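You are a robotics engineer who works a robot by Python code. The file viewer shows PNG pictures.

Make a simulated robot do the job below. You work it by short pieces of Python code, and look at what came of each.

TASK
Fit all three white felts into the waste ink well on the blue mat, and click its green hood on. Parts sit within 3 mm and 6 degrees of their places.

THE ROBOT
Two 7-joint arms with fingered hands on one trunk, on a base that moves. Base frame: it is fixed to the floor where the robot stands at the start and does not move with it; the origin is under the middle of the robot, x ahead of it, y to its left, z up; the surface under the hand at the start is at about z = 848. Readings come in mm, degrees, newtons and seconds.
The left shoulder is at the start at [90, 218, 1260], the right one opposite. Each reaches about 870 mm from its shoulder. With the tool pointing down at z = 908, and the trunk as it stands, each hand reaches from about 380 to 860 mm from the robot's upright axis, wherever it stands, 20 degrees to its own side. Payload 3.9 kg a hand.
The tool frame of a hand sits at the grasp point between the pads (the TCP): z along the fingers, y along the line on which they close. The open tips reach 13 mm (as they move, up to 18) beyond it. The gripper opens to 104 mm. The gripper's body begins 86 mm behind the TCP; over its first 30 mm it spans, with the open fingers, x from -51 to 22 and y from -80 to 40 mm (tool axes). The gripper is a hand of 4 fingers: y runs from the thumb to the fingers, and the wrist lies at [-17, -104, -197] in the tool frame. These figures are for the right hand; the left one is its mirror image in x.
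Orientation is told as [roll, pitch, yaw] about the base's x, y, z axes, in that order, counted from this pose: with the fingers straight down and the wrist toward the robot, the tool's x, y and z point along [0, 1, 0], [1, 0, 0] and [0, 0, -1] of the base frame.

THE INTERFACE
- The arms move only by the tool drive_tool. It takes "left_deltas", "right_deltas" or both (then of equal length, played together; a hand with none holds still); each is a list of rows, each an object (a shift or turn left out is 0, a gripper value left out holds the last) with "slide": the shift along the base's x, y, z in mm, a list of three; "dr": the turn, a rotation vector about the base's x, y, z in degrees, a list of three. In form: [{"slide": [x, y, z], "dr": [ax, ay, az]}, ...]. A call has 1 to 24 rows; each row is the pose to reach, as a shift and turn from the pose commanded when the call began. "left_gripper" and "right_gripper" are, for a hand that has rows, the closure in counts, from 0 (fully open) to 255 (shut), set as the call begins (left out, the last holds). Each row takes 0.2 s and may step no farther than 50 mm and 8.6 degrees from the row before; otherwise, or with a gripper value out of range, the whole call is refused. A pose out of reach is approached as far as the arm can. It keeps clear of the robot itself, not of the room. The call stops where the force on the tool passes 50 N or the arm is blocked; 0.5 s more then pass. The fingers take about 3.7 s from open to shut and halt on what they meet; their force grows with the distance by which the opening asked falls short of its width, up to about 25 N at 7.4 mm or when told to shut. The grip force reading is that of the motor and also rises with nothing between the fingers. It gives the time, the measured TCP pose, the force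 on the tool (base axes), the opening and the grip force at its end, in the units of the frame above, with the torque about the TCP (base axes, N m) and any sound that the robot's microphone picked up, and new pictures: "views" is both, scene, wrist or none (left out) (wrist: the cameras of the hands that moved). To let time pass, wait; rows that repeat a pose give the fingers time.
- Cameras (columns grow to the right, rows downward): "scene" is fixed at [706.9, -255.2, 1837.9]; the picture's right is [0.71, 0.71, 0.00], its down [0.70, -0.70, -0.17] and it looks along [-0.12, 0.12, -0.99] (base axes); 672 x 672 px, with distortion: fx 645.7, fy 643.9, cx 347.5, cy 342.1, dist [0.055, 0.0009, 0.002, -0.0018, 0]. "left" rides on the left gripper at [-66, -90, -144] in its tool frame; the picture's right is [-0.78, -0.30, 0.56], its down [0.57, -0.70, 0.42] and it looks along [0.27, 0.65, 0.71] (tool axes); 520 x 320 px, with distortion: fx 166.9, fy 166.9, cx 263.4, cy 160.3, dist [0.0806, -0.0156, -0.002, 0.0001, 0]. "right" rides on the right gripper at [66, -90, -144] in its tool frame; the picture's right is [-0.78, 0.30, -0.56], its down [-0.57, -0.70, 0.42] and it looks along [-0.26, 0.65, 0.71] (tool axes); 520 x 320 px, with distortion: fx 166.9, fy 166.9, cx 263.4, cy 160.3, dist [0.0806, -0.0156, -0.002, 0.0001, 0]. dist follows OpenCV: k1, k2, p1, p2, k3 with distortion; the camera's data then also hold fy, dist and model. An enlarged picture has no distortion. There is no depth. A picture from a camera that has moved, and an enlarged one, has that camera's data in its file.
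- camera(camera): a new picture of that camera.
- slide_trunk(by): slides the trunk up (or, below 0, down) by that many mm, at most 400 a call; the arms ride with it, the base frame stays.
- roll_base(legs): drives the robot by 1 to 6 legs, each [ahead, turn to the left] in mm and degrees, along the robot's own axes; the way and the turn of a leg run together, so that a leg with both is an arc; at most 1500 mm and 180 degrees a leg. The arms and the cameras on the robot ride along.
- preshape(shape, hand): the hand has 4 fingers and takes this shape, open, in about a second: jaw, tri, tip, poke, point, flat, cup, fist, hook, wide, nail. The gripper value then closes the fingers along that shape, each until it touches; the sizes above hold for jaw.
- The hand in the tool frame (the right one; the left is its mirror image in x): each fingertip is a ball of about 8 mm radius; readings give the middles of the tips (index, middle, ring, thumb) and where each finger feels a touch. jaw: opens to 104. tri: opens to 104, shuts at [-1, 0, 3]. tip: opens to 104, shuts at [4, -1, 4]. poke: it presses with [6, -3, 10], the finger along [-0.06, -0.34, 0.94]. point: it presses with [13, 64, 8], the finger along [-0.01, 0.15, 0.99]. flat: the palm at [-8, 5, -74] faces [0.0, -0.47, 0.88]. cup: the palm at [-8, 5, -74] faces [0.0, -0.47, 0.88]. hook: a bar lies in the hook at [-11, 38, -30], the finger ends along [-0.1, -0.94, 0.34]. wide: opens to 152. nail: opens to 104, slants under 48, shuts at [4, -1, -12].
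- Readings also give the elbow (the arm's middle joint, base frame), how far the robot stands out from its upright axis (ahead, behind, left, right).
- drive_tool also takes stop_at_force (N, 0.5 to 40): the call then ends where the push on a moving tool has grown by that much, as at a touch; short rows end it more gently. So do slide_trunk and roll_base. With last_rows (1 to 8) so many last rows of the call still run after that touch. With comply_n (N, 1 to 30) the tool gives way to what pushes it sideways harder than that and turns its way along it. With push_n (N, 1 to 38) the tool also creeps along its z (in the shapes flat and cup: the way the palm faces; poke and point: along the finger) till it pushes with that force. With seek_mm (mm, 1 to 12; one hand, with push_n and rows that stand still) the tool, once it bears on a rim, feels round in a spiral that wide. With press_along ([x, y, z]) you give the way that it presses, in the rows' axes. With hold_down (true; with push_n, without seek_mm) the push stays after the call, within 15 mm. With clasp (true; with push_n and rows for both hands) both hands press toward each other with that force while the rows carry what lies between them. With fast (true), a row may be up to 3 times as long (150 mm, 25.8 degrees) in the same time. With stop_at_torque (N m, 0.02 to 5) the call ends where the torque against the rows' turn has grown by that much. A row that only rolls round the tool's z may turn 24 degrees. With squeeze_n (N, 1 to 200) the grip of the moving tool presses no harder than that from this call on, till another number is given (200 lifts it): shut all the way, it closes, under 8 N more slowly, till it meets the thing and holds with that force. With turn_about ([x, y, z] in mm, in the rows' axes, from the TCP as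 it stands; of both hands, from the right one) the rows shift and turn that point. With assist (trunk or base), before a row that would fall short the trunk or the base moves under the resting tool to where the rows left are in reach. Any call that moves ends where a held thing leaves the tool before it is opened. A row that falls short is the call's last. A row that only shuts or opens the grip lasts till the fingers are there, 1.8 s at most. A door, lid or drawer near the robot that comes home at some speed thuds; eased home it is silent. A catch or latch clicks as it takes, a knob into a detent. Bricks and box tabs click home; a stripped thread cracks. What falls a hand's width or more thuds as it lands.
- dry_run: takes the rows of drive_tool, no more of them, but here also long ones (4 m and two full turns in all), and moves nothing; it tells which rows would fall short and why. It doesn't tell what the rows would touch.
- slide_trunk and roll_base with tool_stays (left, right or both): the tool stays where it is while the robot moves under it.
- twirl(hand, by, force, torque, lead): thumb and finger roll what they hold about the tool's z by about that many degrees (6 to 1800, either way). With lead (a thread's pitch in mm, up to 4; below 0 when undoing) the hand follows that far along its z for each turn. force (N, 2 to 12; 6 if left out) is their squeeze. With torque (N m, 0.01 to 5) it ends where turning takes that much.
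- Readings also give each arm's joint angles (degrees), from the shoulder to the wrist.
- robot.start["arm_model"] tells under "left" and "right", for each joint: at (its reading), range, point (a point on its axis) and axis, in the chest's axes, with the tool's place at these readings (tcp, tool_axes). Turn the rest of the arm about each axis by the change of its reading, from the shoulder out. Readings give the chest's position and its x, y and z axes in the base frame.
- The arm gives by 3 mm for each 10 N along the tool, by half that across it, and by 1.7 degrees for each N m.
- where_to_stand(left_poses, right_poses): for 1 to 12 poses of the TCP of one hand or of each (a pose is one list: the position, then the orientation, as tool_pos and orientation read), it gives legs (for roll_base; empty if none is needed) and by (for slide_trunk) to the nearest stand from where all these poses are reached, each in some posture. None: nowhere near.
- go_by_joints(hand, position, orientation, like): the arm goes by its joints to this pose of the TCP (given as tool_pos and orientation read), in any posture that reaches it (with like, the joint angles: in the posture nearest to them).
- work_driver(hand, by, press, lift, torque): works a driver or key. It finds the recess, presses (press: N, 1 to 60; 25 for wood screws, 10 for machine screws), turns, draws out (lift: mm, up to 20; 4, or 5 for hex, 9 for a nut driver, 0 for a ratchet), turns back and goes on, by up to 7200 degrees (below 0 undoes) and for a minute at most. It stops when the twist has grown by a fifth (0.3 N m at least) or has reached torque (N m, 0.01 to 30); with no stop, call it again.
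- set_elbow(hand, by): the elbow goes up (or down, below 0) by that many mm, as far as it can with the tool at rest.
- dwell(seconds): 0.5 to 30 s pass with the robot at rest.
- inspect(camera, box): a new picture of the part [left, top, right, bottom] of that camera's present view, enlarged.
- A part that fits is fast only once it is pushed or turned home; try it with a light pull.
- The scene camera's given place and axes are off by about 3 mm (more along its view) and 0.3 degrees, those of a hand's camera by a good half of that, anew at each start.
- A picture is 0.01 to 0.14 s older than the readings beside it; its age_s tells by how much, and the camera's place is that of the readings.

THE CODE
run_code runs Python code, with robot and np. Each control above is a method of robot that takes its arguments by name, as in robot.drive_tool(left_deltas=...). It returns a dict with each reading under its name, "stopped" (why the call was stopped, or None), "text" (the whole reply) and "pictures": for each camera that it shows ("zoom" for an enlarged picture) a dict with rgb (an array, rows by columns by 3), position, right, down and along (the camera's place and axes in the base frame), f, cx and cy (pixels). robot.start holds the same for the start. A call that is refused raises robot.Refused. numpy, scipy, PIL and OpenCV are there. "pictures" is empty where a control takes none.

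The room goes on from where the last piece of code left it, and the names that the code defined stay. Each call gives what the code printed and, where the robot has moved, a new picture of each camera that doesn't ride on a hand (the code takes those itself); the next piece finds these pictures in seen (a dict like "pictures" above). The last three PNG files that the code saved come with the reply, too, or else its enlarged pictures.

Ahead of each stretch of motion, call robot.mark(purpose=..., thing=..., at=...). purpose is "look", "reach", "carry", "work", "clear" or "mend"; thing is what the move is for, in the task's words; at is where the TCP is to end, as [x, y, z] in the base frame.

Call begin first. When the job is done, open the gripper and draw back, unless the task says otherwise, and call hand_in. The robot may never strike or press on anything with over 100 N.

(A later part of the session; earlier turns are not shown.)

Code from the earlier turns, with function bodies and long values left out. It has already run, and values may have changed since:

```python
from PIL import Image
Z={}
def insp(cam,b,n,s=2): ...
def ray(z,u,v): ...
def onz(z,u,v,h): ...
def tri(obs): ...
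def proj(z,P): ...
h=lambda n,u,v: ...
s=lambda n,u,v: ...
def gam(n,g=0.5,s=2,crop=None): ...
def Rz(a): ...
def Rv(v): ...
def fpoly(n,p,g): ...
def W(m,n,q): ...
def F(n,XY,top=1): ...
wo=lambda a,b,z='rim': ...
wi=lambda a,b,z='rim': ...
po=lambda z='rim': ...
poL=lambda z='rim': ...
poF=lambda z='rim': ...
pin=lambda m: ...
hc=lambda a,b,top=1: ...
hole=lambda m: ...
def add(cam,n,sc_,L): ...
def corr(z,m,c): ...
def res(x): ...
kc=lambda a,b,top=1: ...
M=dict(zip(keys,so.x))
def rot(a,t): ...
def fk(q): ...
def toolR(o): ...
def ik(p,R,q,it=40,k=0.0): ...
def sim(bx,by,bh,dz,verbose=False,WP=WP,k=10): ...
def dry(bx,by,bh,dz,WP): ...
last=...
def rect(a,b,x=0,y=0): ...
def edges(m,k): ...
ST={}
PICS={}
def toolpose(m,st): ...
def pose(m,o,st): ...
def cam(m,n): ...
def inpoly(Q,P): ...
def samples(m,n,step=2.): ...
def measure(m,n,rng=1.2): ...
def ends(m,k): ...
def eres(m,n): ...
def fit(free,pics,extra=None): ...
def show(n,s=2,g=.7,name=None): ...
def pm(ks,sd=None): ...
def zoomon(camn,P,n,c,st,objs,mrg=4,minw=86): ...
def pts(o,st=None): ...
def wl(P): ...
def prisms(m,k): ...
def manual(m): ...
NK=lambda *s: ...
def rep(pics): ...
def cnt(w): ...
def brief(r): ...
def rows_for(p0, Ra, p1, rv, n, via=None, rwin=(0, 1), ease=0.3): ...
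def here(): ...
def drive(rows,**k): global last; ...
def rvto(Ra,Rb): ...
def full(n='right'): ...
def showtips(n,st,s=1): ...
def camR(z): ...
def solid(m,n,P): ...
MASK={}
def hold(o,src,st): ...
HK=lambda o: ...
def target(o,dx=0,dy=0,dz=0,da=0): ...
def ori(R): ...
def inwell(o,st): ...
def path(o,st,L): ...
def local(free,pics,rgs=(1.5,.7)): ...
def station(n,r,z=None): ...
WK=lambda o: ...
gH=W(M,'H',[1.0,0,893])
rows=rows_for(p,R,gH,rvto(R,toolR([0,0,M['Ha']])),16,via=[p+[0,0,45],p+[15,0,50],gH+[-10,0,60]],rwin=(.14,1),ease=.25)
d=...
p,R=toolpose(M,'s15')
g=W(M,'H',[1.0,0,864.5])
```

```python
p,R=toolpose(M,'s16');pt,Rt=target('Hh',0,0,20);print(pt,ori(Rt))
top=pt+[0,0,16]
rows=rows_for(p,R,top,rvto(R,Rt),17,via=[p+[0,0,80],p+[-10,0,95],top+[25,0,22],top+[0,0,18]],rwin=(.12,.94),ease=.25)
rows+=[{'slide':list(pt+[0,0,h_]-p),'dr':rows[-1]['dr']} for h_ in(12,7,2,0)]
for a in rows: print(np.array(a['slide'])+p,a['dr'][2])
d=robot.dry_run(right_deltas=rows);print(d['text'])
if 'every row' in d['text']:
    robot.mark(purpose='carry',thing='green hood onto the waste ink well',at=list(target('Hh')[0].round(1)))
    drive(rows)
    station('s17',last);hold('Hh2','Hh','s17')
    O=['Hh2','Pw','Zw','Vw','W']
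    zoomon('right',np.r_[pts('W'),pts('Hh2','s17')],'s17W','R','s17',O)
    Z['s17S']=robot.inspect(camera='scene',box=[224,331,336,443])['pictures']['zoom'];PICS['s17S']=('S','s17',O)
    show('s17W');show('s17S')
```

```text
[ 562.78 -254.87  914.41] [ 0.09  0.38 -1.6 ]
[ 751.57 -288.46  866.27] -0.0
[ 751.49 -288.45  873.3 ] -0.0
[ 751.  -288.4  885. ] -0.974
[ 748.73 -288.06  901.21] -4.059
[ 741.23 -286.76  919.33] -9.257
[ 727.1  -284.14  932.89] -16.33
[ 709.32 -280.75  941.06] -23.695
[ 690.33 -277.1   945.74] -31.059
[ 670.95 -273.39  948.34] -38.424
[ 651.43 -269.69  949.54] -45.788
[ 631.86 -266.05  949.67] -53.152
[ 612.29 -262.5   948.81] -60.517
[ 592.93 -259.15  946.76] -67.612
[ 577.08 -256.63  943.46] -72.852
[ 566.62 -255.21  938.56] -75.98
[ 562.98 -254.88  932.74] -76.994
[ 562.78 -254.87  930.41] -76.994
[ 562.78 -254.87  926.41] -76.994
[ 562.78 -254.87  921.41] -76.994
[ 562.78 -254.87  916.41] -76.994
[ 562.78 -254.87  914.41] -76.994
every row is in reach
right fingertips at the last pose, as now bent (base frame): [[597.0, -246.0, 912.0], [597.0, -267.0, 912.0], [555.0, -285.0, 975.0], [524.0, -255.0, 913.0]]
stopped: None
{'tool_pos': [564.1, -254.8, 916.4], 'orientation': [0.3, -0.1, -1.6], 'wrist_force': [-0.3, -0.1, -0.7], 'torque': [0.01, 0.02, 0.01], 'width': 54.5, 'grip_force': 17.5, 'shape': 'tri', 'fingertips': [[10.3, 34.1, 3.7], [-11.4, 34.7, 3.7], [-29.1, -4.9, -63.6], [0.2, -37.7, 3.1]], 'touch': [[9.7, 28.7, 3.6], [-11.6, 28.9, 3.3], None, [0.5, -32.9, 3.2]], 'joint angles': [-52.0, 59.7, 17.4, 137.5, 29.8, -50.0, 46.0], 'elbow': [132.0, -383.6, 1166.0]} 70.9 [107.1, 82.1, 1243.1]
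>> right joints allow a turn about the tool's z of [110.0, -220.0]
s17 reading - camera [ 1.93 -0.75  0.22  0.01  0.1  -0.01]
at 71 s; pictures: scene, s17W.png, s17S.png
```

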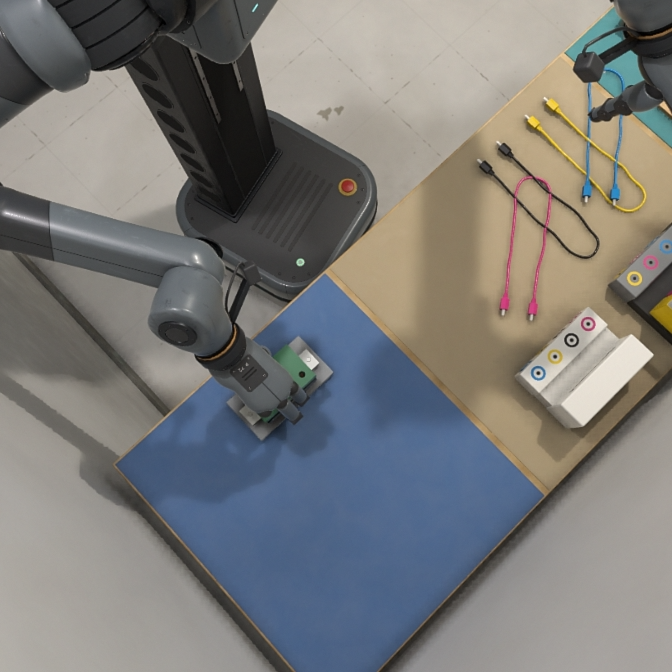

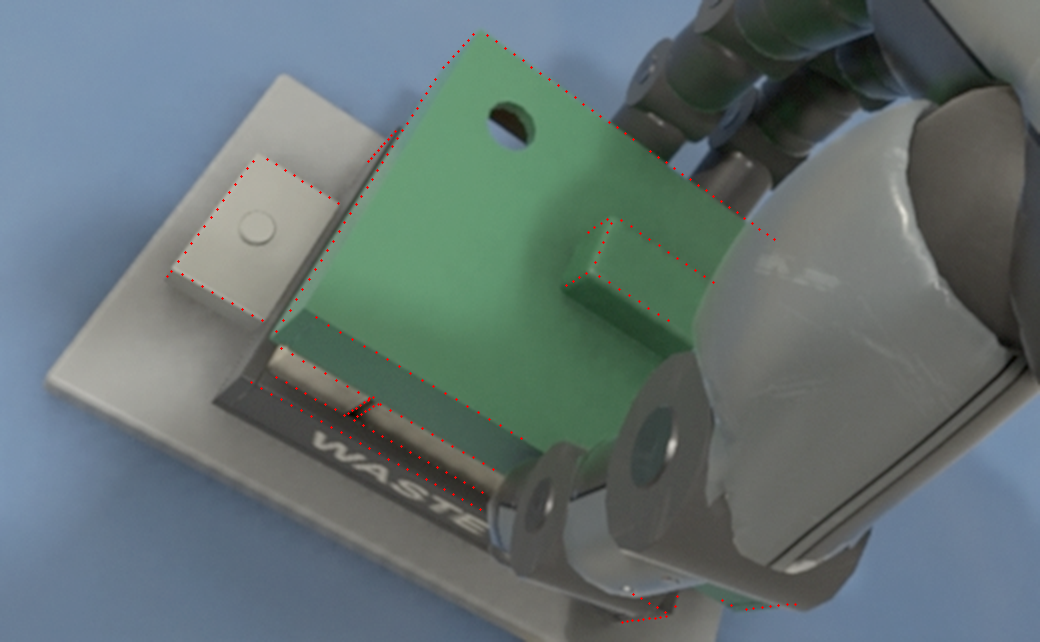

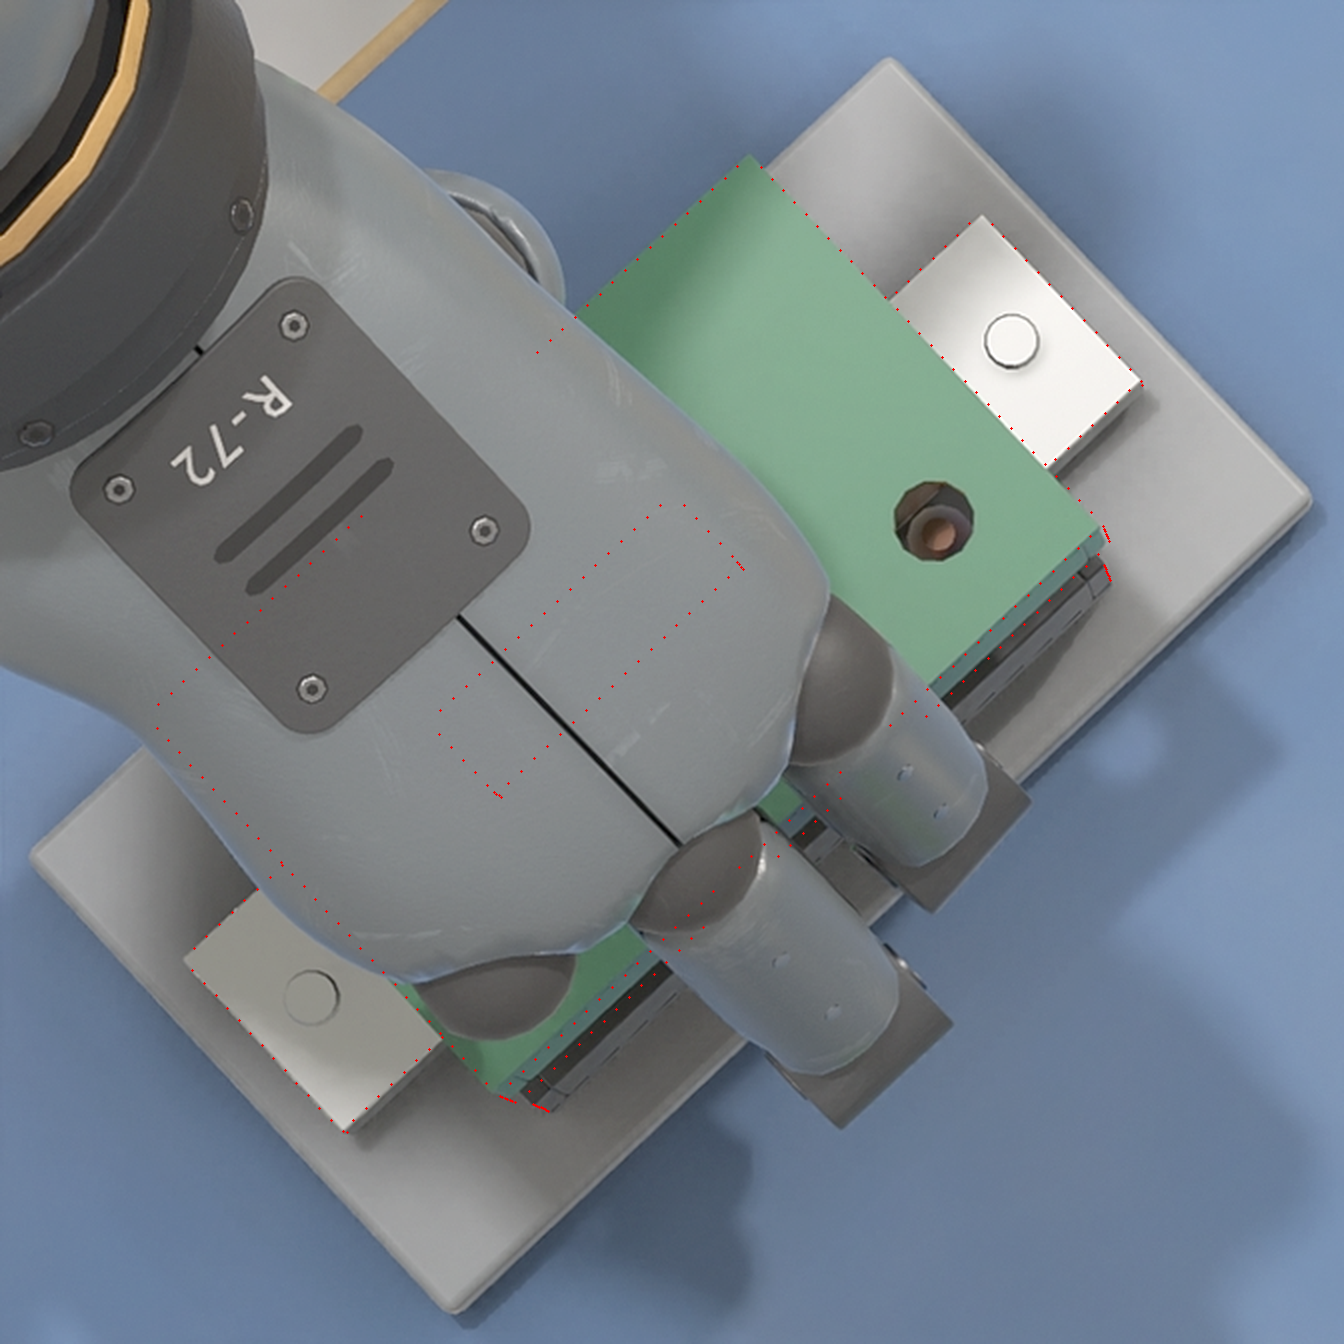

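```python
MASK['s17S']=[[(575,305),(750,120),(1000,180),(1200,400),(1150,620),(975,735),(835,580),(720,430)],[(635,935),(740,1030),(350,1160),(160,960),(245,885),(375,975),(440,1040),(580,990)]]
local(NK('s17')+HK('Hh2'),['s17W','s17S'],(1.2,.5))
inwell('Hh2','s17');p,R=toolpose(M,'s17');print(p,ori(R));show('s17W')
for o in['Vw','Zw','Pw']: inwell(o,None)
```

```text
{'ns17_0': (0.63, 0.1), 'ns17_1': (-0.77, 0.07), 'ns17_2': (0.35, 0.26), 'ns17_3': (-0.0, 0.06), 'ns17_4': (0.03, 0.07), 'ns17_5': (-0.0, 0.06), 'Hh2_0': (0.23, 0.06), 'Hh2_1': (-0.2, 0.09), 'Hh2_2': (-0.13, 0.2), 'Hh2_3': (0.37, 0.26), 'Hh2_4': (0.37, 0.2), 'Hh2_5': (0.47, 0.07)}
{'s17W': {'Hh2': (128, 0.08), 'Pw': (4, 0.15), 'Zw': (7, 0.28), 'W': (80, 0.15)}, 's17S': {'Hh2': (111, 0.04), 'W': (62, 0.07)}}
Hh2 in well frame [ -0.12   0.46 899.75] [ 0.57 -0.2  -0.47]
    [31.02 48.96] [ 31.29  49.17 900.34]
    [-31.02  48.96] [-30.74  49.67 900.13]
    [-31.02 -48.96] [-31.53 -48.25 899.16]
    [ 31.02 -48.96] [ 30.5  -48.75 899.37]
[ 562.8  -254.82  916.54] [ 0.29 -0.18 -1.59]
Vw in well frame [ -0.32  -0.53 860.12] [0.   0.   0.39]
    [-26.52 -27.34] [-26.66 -28.05 860.12]
    [-26.52 -44.48] [-26.54 -45.19 860.12]
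    [ 26.52 -44.48] [ 26.51 -44.83 860.12]
    [26.52  8.57] [ 26.15   8.22 860.12]
    [9.39 8.57] [  9.01   8.1  860.12]
    [  9.39 -27.34] [  9.25 -27.81 860.12]
Zw in well frame [  0.08   0.67 860.1 ] [ 0.   0.  -0.3]
    [-26.52  44.48] [-26.21  45.29 860.1 ]
    [-26.52  27.34] [-26.3   28.15 860.1 ]
    [-8.57 27.34] [ -8.35  28.06 860.1 ]
    [-8.57  9.39] [ -8.44  10.1  860.1 ]
    [26.52  9.39] [ 26.65   9.92 860.1 ]
    [26.52 26.52] [ 26.74  27.05 860.1 ]
    [ 8.57 26.52] [  8.79  27.15 860.1 ]
    [ 8.57 44.48] [  8.88  45.1  860.1 ]
Pw in well frame [  0.09  -0.33 860.16] [ 0.    0.   -1.06]
    [-26.52  26.52] [-25.94  26.68 860.16]
    [-26.52 -26.52] [-26.92 -26.36 860.16]
    [  8.57 -26.52] [  8.17 -27.01 860.16]
    [8.57 8.57] [  8.82   8.08 860.16]
    [-9.39  8.57] [ -9.13   8.41 860.16]
    [-9.39 26.52] [ -8.8   26.36 860.16]
at 71 s; pictures: s17W.png
```

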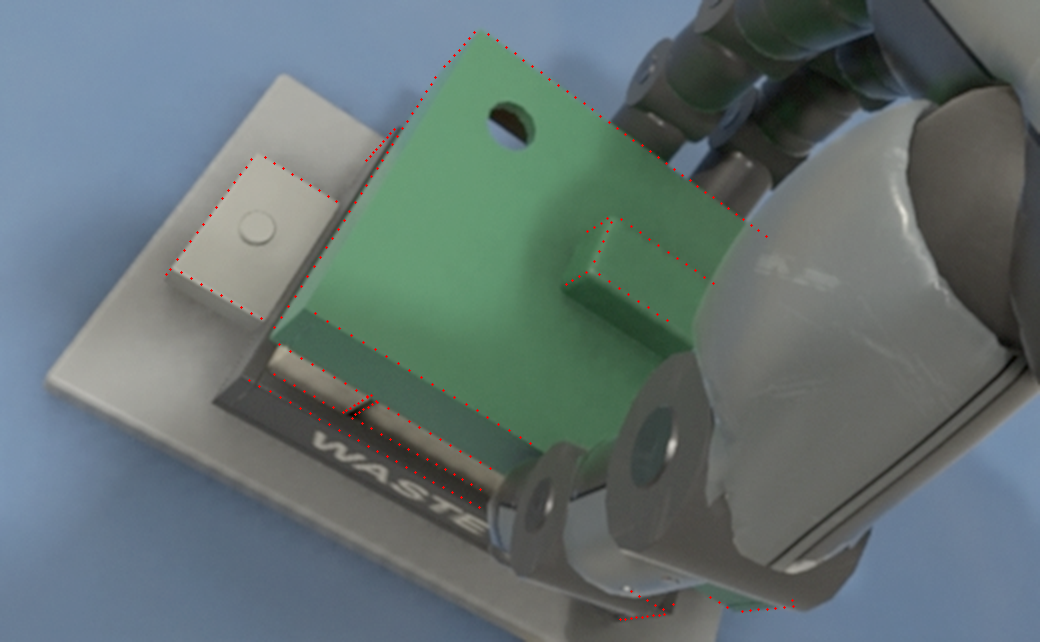

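```python
rows=path('Hh2','s17',[(0,.05,h_) for h_ in(20,18,16.5,15,13.5,12,10,7.5,5,3,1.5,.5,-.5,-1.3)])
drive(rows,stop_at_force=4)
station('s18',last);hold('Hh3','Hh2','s18')
O=['Hh3','W']
zoomon('right',np.r_[pts('W'),pts('Hh3','s18')],'s18W','R','s18',O)
Z['s18S']=robot.inspect(camera='scene',box=[224,331,336,443])['pictures']['zoom'];PICS['s18S']=('S','s18',O)
MASK['s18S']=[[(600,320),(750,120),(1000,180),(1200,400),(1150,620),(1000,735),(860,580),(740,430)],[(660,975),(740,1030),(350,1160),(160,960),(245,895),(375,1005),(460,1080),(600,1030)]]
local(NK('s18')+HK('Hh3'),['s18W','s18S'],(1.5,.5))
inwell('Hh3','s18');show('s18W');show('s18S')
```

```text
stopped: stopped in row 14 (right hand): the force on the tool changed by as much as was asked; the commanded pose now lies on the row's line, as far along as the tool got
{'tool_pos': [564.8, -255.3, 896.1], 'orientation': [-0.4, 0.2, -1.4], 'wrist_force': [0.1, 0.0, 0.7], 'torque': [0.0, -0.02, 0.0], 'width': 54.5, 'grip_force': 18.4, 'shape': 'tri', 'fingertips': [[10.3, 34.1, 3.7], [-11.4, 34.7, 3.7], [-29.1, -4.9, -63.6], [0.2, -37.7, 3.1]], 'touch': [[9.9, 29.2, 4.3], [-11.4, 29.0, 4.3], None, [0.4, -33.1, 3.4]], 'joint angles': [-50.3, 59.9, 12.9, 135.0, 26.0, -48.4, 47.2], 'elbow': [136.2, -383.7, 1161.8]} 74.3 [106.9, 82.3, 1243.2]
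>> right joints allow a turn about the tool's z of [80.0, -30.0]
>> stopped in row 14 (right hand) the force on the tool changed by as much as was asked; the commanded pose now lies on the row's line, as far along as the tool got
s18 reading - camera [ 1.34 -0.2   0.63  0.14  0.1  -0.15]
{'ns18_0': (-0.28, 0.11), 'ns18_1': (0.32, 0.06), 'ns18_2': (0.44, 0.27), 'ns18_3': (0.07, 0.07), 'ns18_4': (0.04, 0.07), 'ns18_5': (-0.04, 0.06), 'Hh3_0': (-0.03, 0.06), 'Hh3_1': (-0.1, 0.09), 'Hh3_2': (-0.2, 0.2), 'Hh3_3': (-0.04, 0.29), 'Hh3_4': (-0.07, 0.22), 'Hh3_5': (0.06, 0.08)}
{'s18W': {'Hh3': (131, 0.08), 'W': (72, 0.15)}, 's18S': {'Hh3': (73, 0.03), 'W': (60, 0.08)}}
Hh3 in well frame [  0.07   0.22 879.31] [-0.27  0.08 -0.23]
    [31.02 48.96] [ 31.28  49.06 879.03]
    [-31.02  48.96] [-30.75  49.31 879.12]
    [-31.02 -48.96] [-31.14 -48.62 879.58]
    [ 31.02 -48.96] [ 30.89 -48.86 879.5 ]
at 74 s; pictures: scene, s18W.png, s18S.png
```

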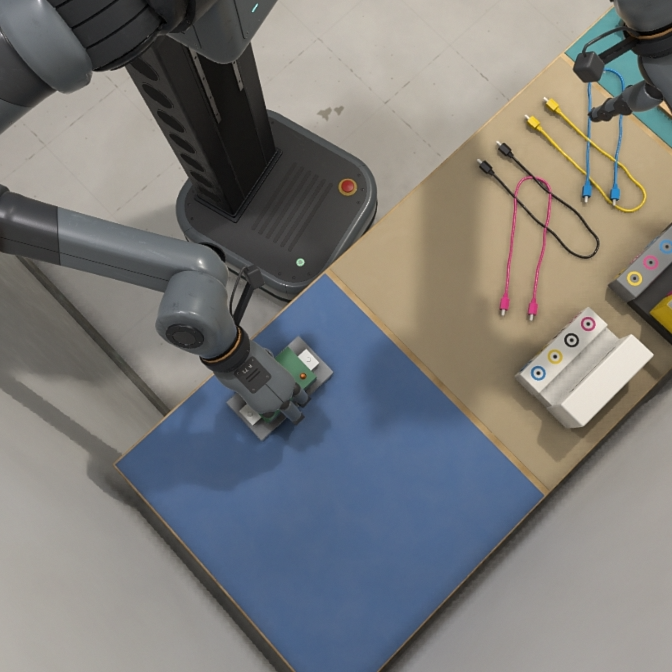

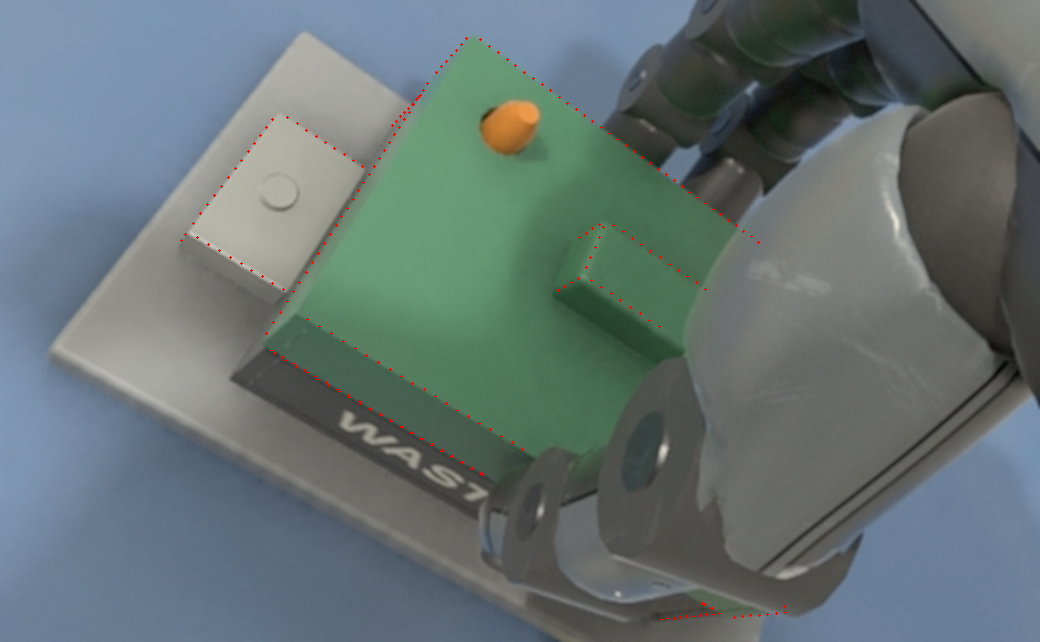

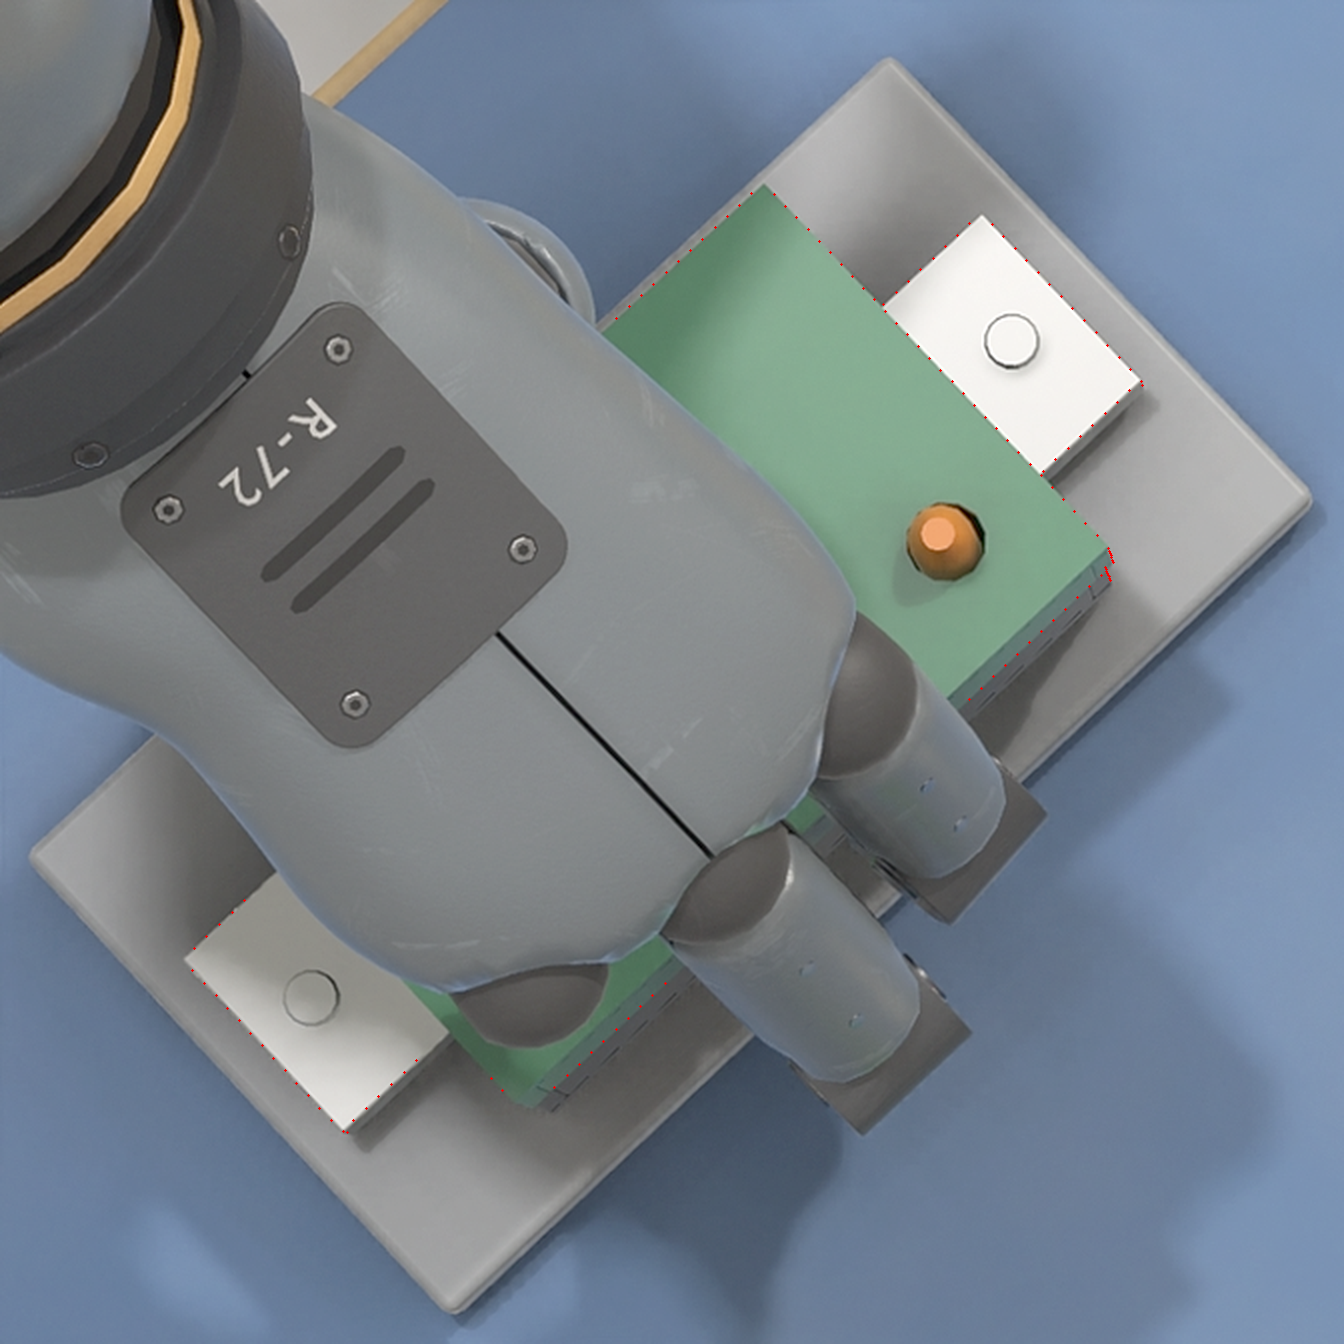

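```python
robot.mark(purpose='work',thing='green hood, pressed until it clicks',at=[563,-255,893])
drive([{'slide':[0,0,-h_]} for h_ in(.5,1.5,2.5,3.5,4.5,5.5,6.5,7.3,8,8)],squeeze_n=25,right_gripper=255,stop_at_force=20)
print(last['text'][-500:])
station('s19',last);hold('Hh4','Hh3','s19')
O=['Hh4','W']
zoomon('right',np.r_[pts('W'),pts('Hh4','s19')],'s19W','R','s19',O)
Z['s19S']=robot.inspect(camera='scene',box=[224,331,336,443])['pictures']['zoom'];PICS['s19S']=('S','s19',O)
MASK['s19S']=MASK['s18S']
local(NK('s19')+HK('Hh4'),['s19W','s19S'],(2,1,.5))
inwell('Hh4','s19');show('s19W')
```

```text
stopped: None
{'tool_pos': [564.2, -255.3, 894.4], 'orientation': [-0.6, -0.2, -1.3], 'wrist_force': [-1.9, -1.0, 14.1], 'torque': [0.02, 0.03, 0.0], 'width': 52.8, 'grip_force': 25.1, 'shape': 'tri', 'fingertips': [[10.3, 34.1, 3.7], [-11.4, 34.7, 3.7], [-29.1, -4.9, -63.6], [0.2, -37.7, 3.1]], 'touch': [[9.6, 28.5, 3.2], [-10.9, 28.7, 3.7], None, [-0.6, -32.2, 2.5]], 'joint angles': [-49.9, 59.7, 12.3, 134.6, 25.4, -48.1, 47.2], 'elbow': [137.2, -383.5, 1160.0]} 76.4 [105.4, 82.8, 1243.8]
>> right joints allow a turn about the tool's z of [80.0, -30.0]
1]]
right_touch: [[9.6, 28.5, 3.2], [-10.9, 28.7, 3.7], -, [-0.6, -32.2, 2.5]]
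right_joint angles: [-49.9, 59.7, 12.3, 134.6, 25.4, -48.1, 47.2]
right_elbow: [137.2, -383.5, 1160.0]
right joints allow a turn about the tool's z of: [80.0, -30.0]
trunk travel left (down, up): [-696.0, 244.0]
robot x, y, heading: [107.1, 82.6, 14.2]
stands out: [682.0, 240.0, 415.0, 533.0]
chest position: [105.4, 82.8, 1243.8]
chest axes: [[0.9687, 0.2483, 0.0012], [-0.2483, 0.9687, -0.001], [-0.0014, 0.0007, 1.0]]
s19 reading - camera [ 0.58 -1.05  0.73  0.02 -0.04 -0.15]
{'ns19_0': (-0.33, 0.1), 'ns19_1': (-0.21, 0.06), 'ns19_2': (1.0, 0.26), 'ns19_3': (0.01, 0.07), 'ns19_4': (-0.03, 0.07), 'ns19_5': (-0.07, 0.06), 'Hh4_0': (-0.22, 0.06), 'Hh4_1': (-0.04, 0.09), 'Hh4_2': (-0.94, 0.2), 'Hh4_3': (0.34, 0.32), 'Hh4_4': (0.08, 0.22), 'Hh4_5': (-0.26, 0.08)}
{'s19W': {'Hh4': (122, 0.06), 'W': (72, 0.07)}, 's19S': {'Hh4': (73, 0.04), 'W': (61, 0.08)}}
Hh4 in well frame [  0.12   0.31 879.02] [-0.33  0.11  0.11]
    [31.02 48.96] [ 31.05  49.33 878.67]
    [-31.02  48.96] [-30.99  49.22 878.79]
    [-31.02 -48.96] [-30.8  -48.7  879.36]
    [ 31.02 -48.96] [ 31.23 -48.59 879.24]
at 76 s; pictures: scene, s19W.png
```

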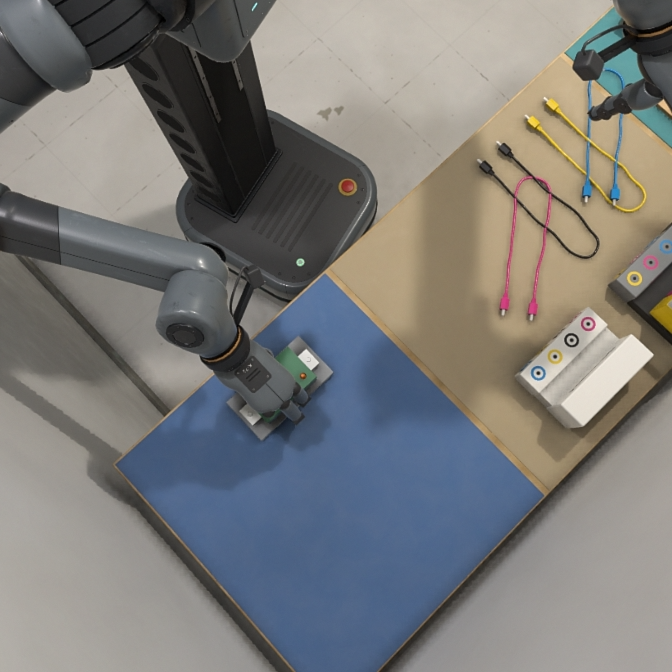

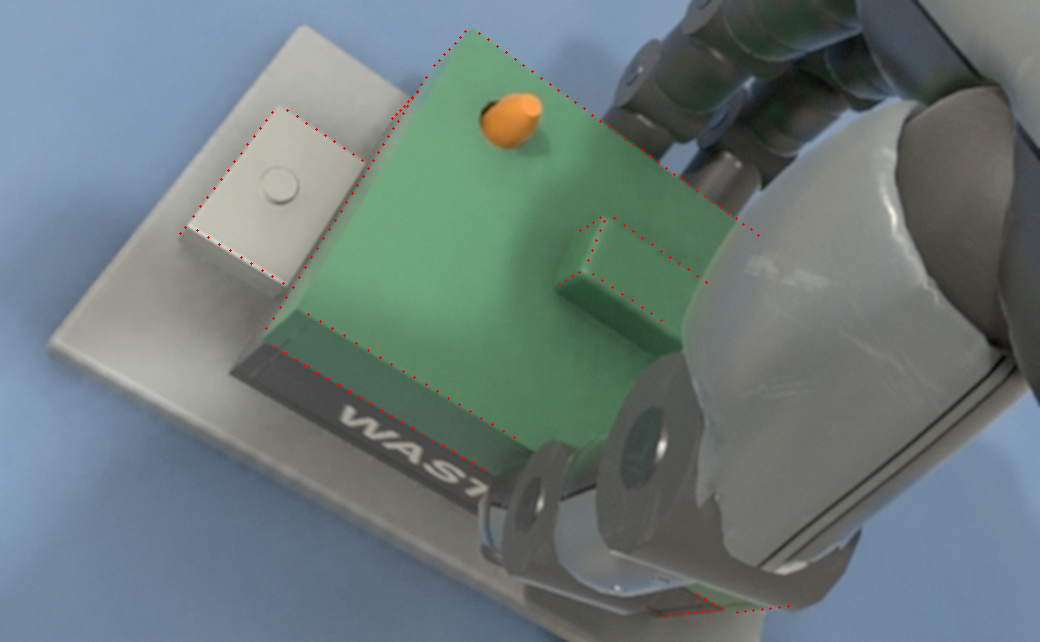

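```python
def hoodlook(st,o,prev):
    station(st,last);hold(o,prev,st);O=[o,'W']
    zoomon('right',np.r_[pts('W'),pts(o,st)],st+'W','R',st,O)
    Z[st+'S']=robot.inspect(camera='scene',box=[224,331,336,443])['pictures']['zoom'];PICS[st+'S']=('S',st,O);MASK[st+'S']=MASK['s18S']
    local(NK(st)+HK(o),[st+'W',st+'S'],(2,1,.5));inwell(o,st);show(st+'W')
drive([{'slide':[0,0,-h_]} for h_ in(1,2,3,4,4.7,5.2,5.2)])
hoodlook('s20','Hh5','Hh4')
```

```text
stopped: None
{'tool_pos': [563.0, -254.7, 893.8], 'orientation': [-0.8, -0.3, -1.3], 'wrist_force': [-1.7, -3.5, 21.3], 'torque': [-0.02, 0.12, -0.1], 'width': 52.0, 'grip_force': 24.6, 'shape': 'tri', 'fingertips': [[10.3, 34.1, 3.7], [-10.8, 33.7, 2.9], [-29.1, -4.9, -63.6], [-0.5, -37.4, 3.0]], 'touch': [[10.4, 29.0, 3.9], [-10.7, 28.3, 2.8], None, [-1.0, -33.0, 2.9]], 'joint angles': [-49.5, 59.5, 11.8, 134.3, 24.8, -48.0, 47.3], 'elbow': [135.5, -380.1, 1157.9]} 77.9 [103.6, 83.8, 1243.5]
>> right joints allow a turn about the tool's z of [80.0, -30.0]
>> heard snap
s20 reading - camera [-0.34  0.59  1.29 -0.12  0.09 -0.11]
{'ns20_0': (-0.06, 0.11), 'ns20_1': (0.72, 0.06), 'ns20_2': (0.86, 0.26), 'ns20_3': (-0.05, 0.07), 'ns20_4': (0.04, 0.07), 'ns20_5': (-0.03, 0.06), 'Hh5_0': (-0.38, 0.06), 'Hh5_1': (-0.13, 0.09), 'Hh5_2': (-0.49, 0.2), 'Hh5_3': (0.05, 0.27), 'Hh5_4': (0.13, 0.22), 'Hh5_5': (-0.09, 0.08)}
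{'s20W': {'Hh5': (123, 0.06), 'W': (53, 0.09)}, 's20S': {'Hh5': (71, 0.03), 'W': (60, 0.08)}}
Hh5 in well frame [  0.02  -0.17 878.22] [-0.32 -0.01  0.18]
    [31.02 48.96] [ 30.88  48.89 877.94]
    [-31.02  48.96] [-31.16  48.69 877.94]
    [-31.02 -48.96] [-30.84 -49.23 878.49]
    [ 31.02 -48.96] [ 31.19 -49.03 878.5 ]
at 78 s; pictures: scene, s20W.png
```

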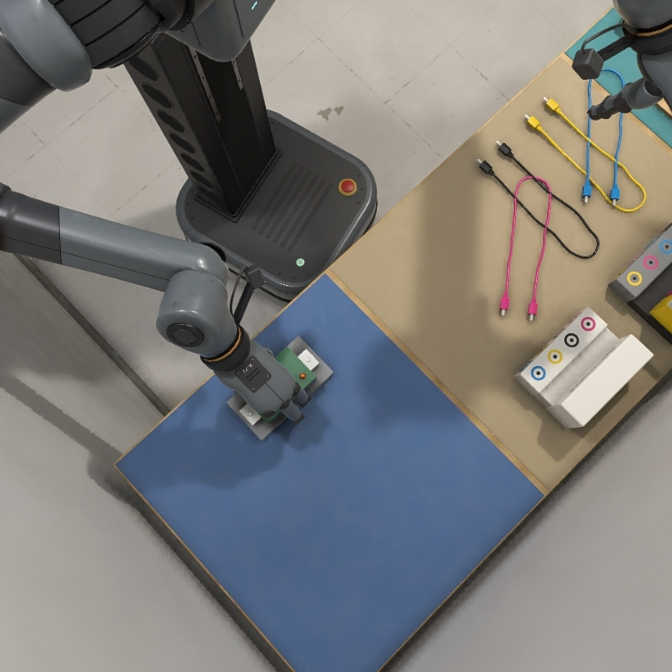

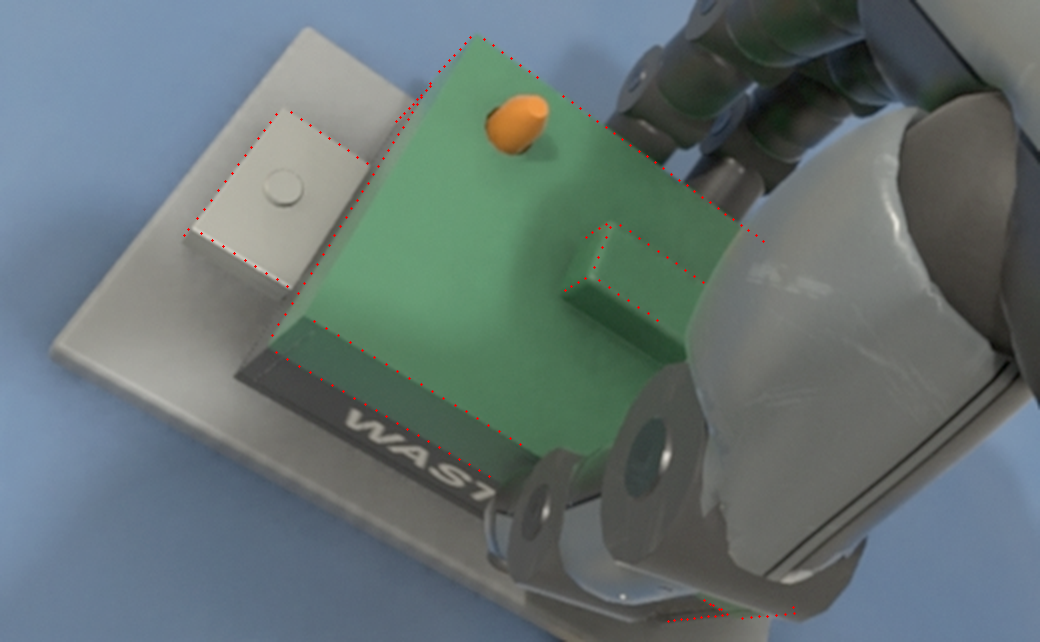

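```python
robot.mark(purpose='work',thing='green hood, light pull to check the click',at=[563,-255,895])
drive([{'slide':[0,0,h_]} for h_ in(2,5,8,10,11.3,12.4,12.4,12.4,12.4)])
hoodlook('s21','Hh6','Hh5')
```

```text
stopped: None
{'tool_pos': [563.8, -255.0, 893.5], 'orientation': [-0.5, 0.3, -1.3], 'wrist_force': [0.5, 0.3, 0.7], 'mean force': [0.23, 0.51, 0.03], 'torque': [0.02, -0.04, -0.02], 'width': 51.5, 'grip_force': 25.0, 'shape': 'tri', 'fingertips': [[10.3, 34.1, 3.7], [-11.0, 33.8, 4.3], [-29.1, -4.9, -63.6], [-0.5, -37.4, 3.0]], 'touch': [[9.9, 29.2, 3.9], [-11.3, 29.1, 4.2], None, [-0.8, -32.9, 3.1]], 'joint angles': [-50.1, 59.6, 12.7, 134.9, 25.8, -48.4, 47.0], 'elbow': [133.0, -383.0, 1159.9]} 79.8 [107.8, 81.7, 1243.8]
>> right joints allow a turn about the tool's z of [80.0, -30.0]
s21 reading - camera [ 1.07 -0.32 -1.02  0.04  0.24  0.14]
{'ns21_0': (0.51, 0.1), 'ns21_1': (-0.22, 0.06), 'ns21_2': (-0.03, 0.26), 'ns21_3': (0.02, 0.07), 'ns21_4': (0.11, 0.07), 'ns21_5': (0.09, 0.06), 'Hh6_0': (0.33, 0.06), 'Hh6_1': (0.05, 0.09), 'Hh6_2': (1.18, 0.2), 'Hh6_3': (-0.35, 0.29), 'Hh6_4': (-0.12, 0.22), 'Hh6_5': (-0.08, 0.08)}
{'s21W': {'Hh6': (127, 0.07), 'W': (50, 0.03)}, 's21S': {'Hh6': (71, 0.03), 'W': (60, 0.08)}}
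Hh6 in well frame [ -0.02  -0.14 878.16] [-0.21  0.17  0.14]
    [31.02 48.96] [ 30.88  48.9  877.89]
    [-31.02  48.96] [-31.16  48.74 878.07]
    [-31.02 -48.96] [-30.91 -49.18 878.44]
    [ 31.02 -48.96] [ 31.12 -49.02 878.25]
at 80 s; pictures: scene, s21W.png
```

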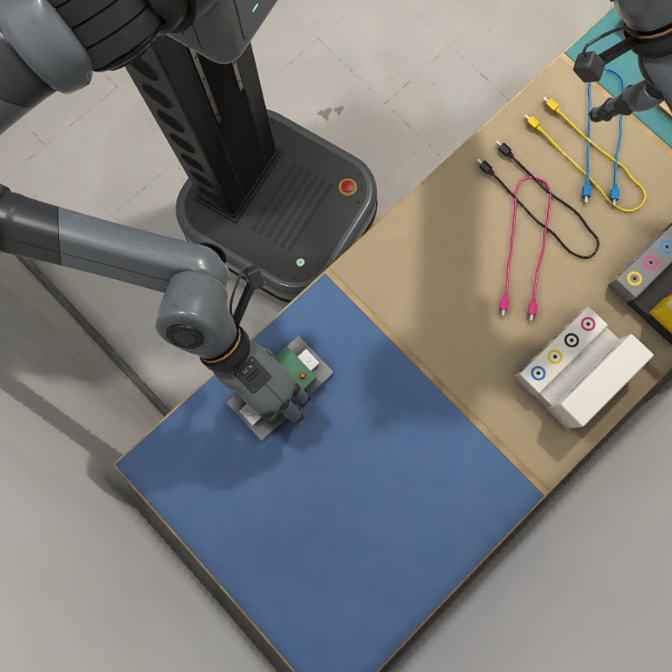

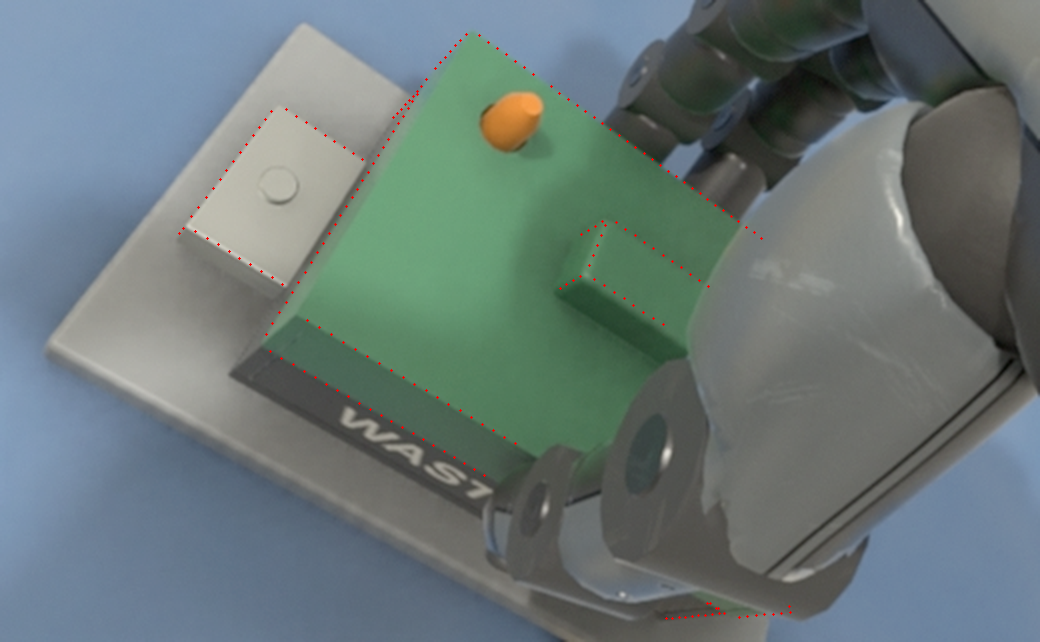

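```python
drive([{'slide':[0,0,h_]} for h_ in(1,2,2,2,2)])
hoodlook('s22','Hh7','Hh6')
```

```text
stopped: None
{'tool_pos': [563.7, -255.1, 893.8], 'orientation': [-0.5, 0.3, -1.3], 'wrist_force': [-0.1, 1.6, -2.8], 'mean force': [0.62, 1.67, -2.31], 'torque': [0.02, -0.1, 0.01], 'width': 51.4, 'grip_force': 24.9, 'shape': 'tri', 'fingertips': [[10.3, 34.1, 3.7], [-11.0, 33.8, 4.3], [-29.1, -4.9, -63.6], [-0.5, -37.4, 3.0]], 'touch': [[10.3, 28.5, 4.2], [-11.4, 28.8, 3.5], None, [-1.2, -33.5, 2.0]], 'joint angles': [-50.2, 59.6, 12.8, 135.0, 25.9, -48.4, 47.0], 'elbow': [135.5, -382.3, 1159.0]} 80.9 [108.0, 81.6, 1243.8]
>> right joints allow a turn about the tool's z of [80.0, -30.0]
s22 reading - camera [ 1.07 -0.31 -0.98  0.02  0.22  0.11]
{'ns22_0': (0.53, 0.1), 'ns22_1': (-0.2, 0.06), 'ns22_2': (-0.01, 0.26), 'ns22_3': (0.02, 0.07), 'ns22_4': (0.11, 0.07), 'ns22_5': (0.08, 0.06), 'Hh7_0': (0.1, 0.06), 'Hh7_1': (0.08, 0.09), 'Hh7_2': (0.24, 0.2), 'Hh7_3': (-0.01, 0.29), 'Hh7_4': (-0.01, 0.23), 'Hh7_5': (0.05, 0.08)}
{'s22W': {'Hh7': (130, 0.08), 'W': (52, 0.09)}, 's22S': {'Hh7': (71, 0.03), 'W': (60, 0.08)}}
Hh7 in well frame [ -0.01  -0.15 878.21] [-0.22  0.16  0.12]
    [31.02 48.96] [ 30.9   48.88 877.93]
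    [-31.02  48.96] [-31.13  48.75 878.11]
    [-31.02 -48.96] [-30.92 -49.17 878.48]
    [ 31.02 -48.96] [ 31.11 -49.04 878.3 ]
at 81 s; pictures: scene, s22W.png
```

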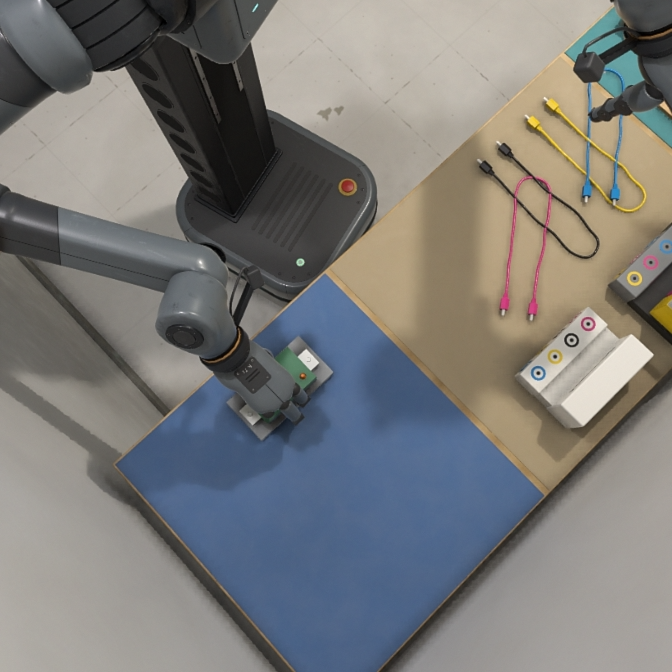

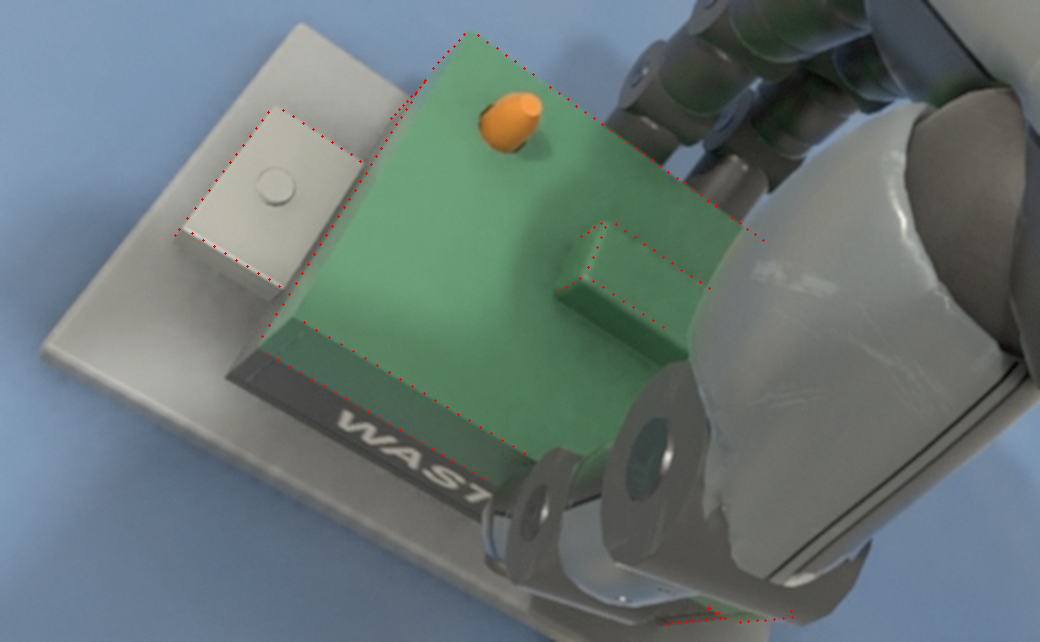

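```python
p,R=toolpose(M,'s22');e=np.array([585,-340,1030.])
rows=rows_for(p,R,e,[0,0,0],11,via=[p+[0,0,60],p+[5,-5,95]])
d=robot.dry_run(right_deltas=rows);print(d['text'])
if 'every row' in d['text']:
    robot.mark(purpose='clear',thing='green hood',at=list(e))
    drive([{'slide':[0,0,-1.5]}]*7,right_gripper=cnt(84))
    if last['right_width']>72:
        drive(rows,right_gripper=0)
        station('s23',last);M.update(Hwx=0,Hwy=-.15,Hwa=.1,Hwz=.6);O=['Hw','W']
        zoomon('right',np.r_[pts('W'),pts('Hw')],'s23W','R','s23',O,mrg=8)
        Z['s23S']=robot.inspect(camera='scene',box=[224,331,336,443])['pictures']['zoom'];PICS['s23S']=('S',None,O)
        local(NK('s23')+WK('Hw'),['s23W','s23S'],(1.5,.5))
        Image.fromarray(Z['s23W']['rgb']).resize((1040,642),Image.LANCZOS).save('final1.png');Image.fromarray(Z['s23S']['rgb']).save('final2.png')
```

```text
every row is in reach
right fingertips at the last pose, as now bent (base frame): [[619.0, -331.0, 1027.0], [618.0, -352.0, 1028.0], [579.0, -370.0, 1096.0], [546.0, -341.0, 1029.0]]
stopped: None
{'tool_pos': [562.3, -255.4, 894.7], 'orientation': [-0.6, 0.4, -1.3], 'wrist_force': [0.0, -0.5, 0.5], 'mean force': [0.44, 0.18, -0.21], 'torque': [0.0, 0.0, -0.01], 'width': 84.1, 'grip_force': 0.0, 'shape': 'tri', 'fingertips': [[10.7, 50.3, 3.8], [-11.1, 49.9, 4.4], [-30.2, -6.3, -54.8], [0.1, -50.6, 3.1]], 'joint angles': [-50.4, 59.5, 12.8, 135.1, 25.8, -48.4, 46.9], 'elbow': [134.1, -385.5, 1160.9]} 82.4 [107.7, 81.6, 1243.8]
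>> right joints allow a turn about the tool's z of [80.0, -30.0]
stopped: None
{'tool_pos': [585.0, -341.4, 1027.7], 'orientation': [-0.6, 0.4, -1.3], 'wrist_force': [-0.1, -0.1, -0.2], 'torque': [-0.01, 0.0, 0.0], 'width': 100.7, 'grip_force': 0.0, 'shape': 'tri', 'fingertips': [[11.8, 56.2, 4.2], [-10.7, 58.9, 3.8], [-30.2, -6.3, -54.8], [-0.4, -59.7, 1.1]], 'joint angles': [-47.2, 56.0, 45.2, 133.3, 60.8, -66.6, 22.2], 'elbow': [138.9, -381.2, 1157.5]} 85.0 [107.9, 81.5, 1243.6]
>> right joints allow a turn about the tool's z of [130.0, -200.0]
s23 reading - camera [ 1.09  0.1  -0.64 -0.16  0.18  0.06]
{'ns23_0': (0.44, 0.2), 'ns23_1': (0.61, 0.16), 'ns23_2': (-0.22, 0.23), 'ns23_3': (-0.02, 0.06), 'ns23_4': (0.09, 0.06), 'ns23_5': (0.02, 0.05), 'Hwx': (-0.05, 0.04), 'Hwy': (-0.04, 0.03), 'Hwa': (0.09, 0.06), 'Hwz': (0.08, 0.2)}
{'s23W': {'Hw': (241, 0.07), 'W': (66, 0.1)}, 's23S': {'Hw': (217, 0.07), 'W': (69, 0.1)}}
at 85 s; pictures: scene, final1.png, final2.png
```

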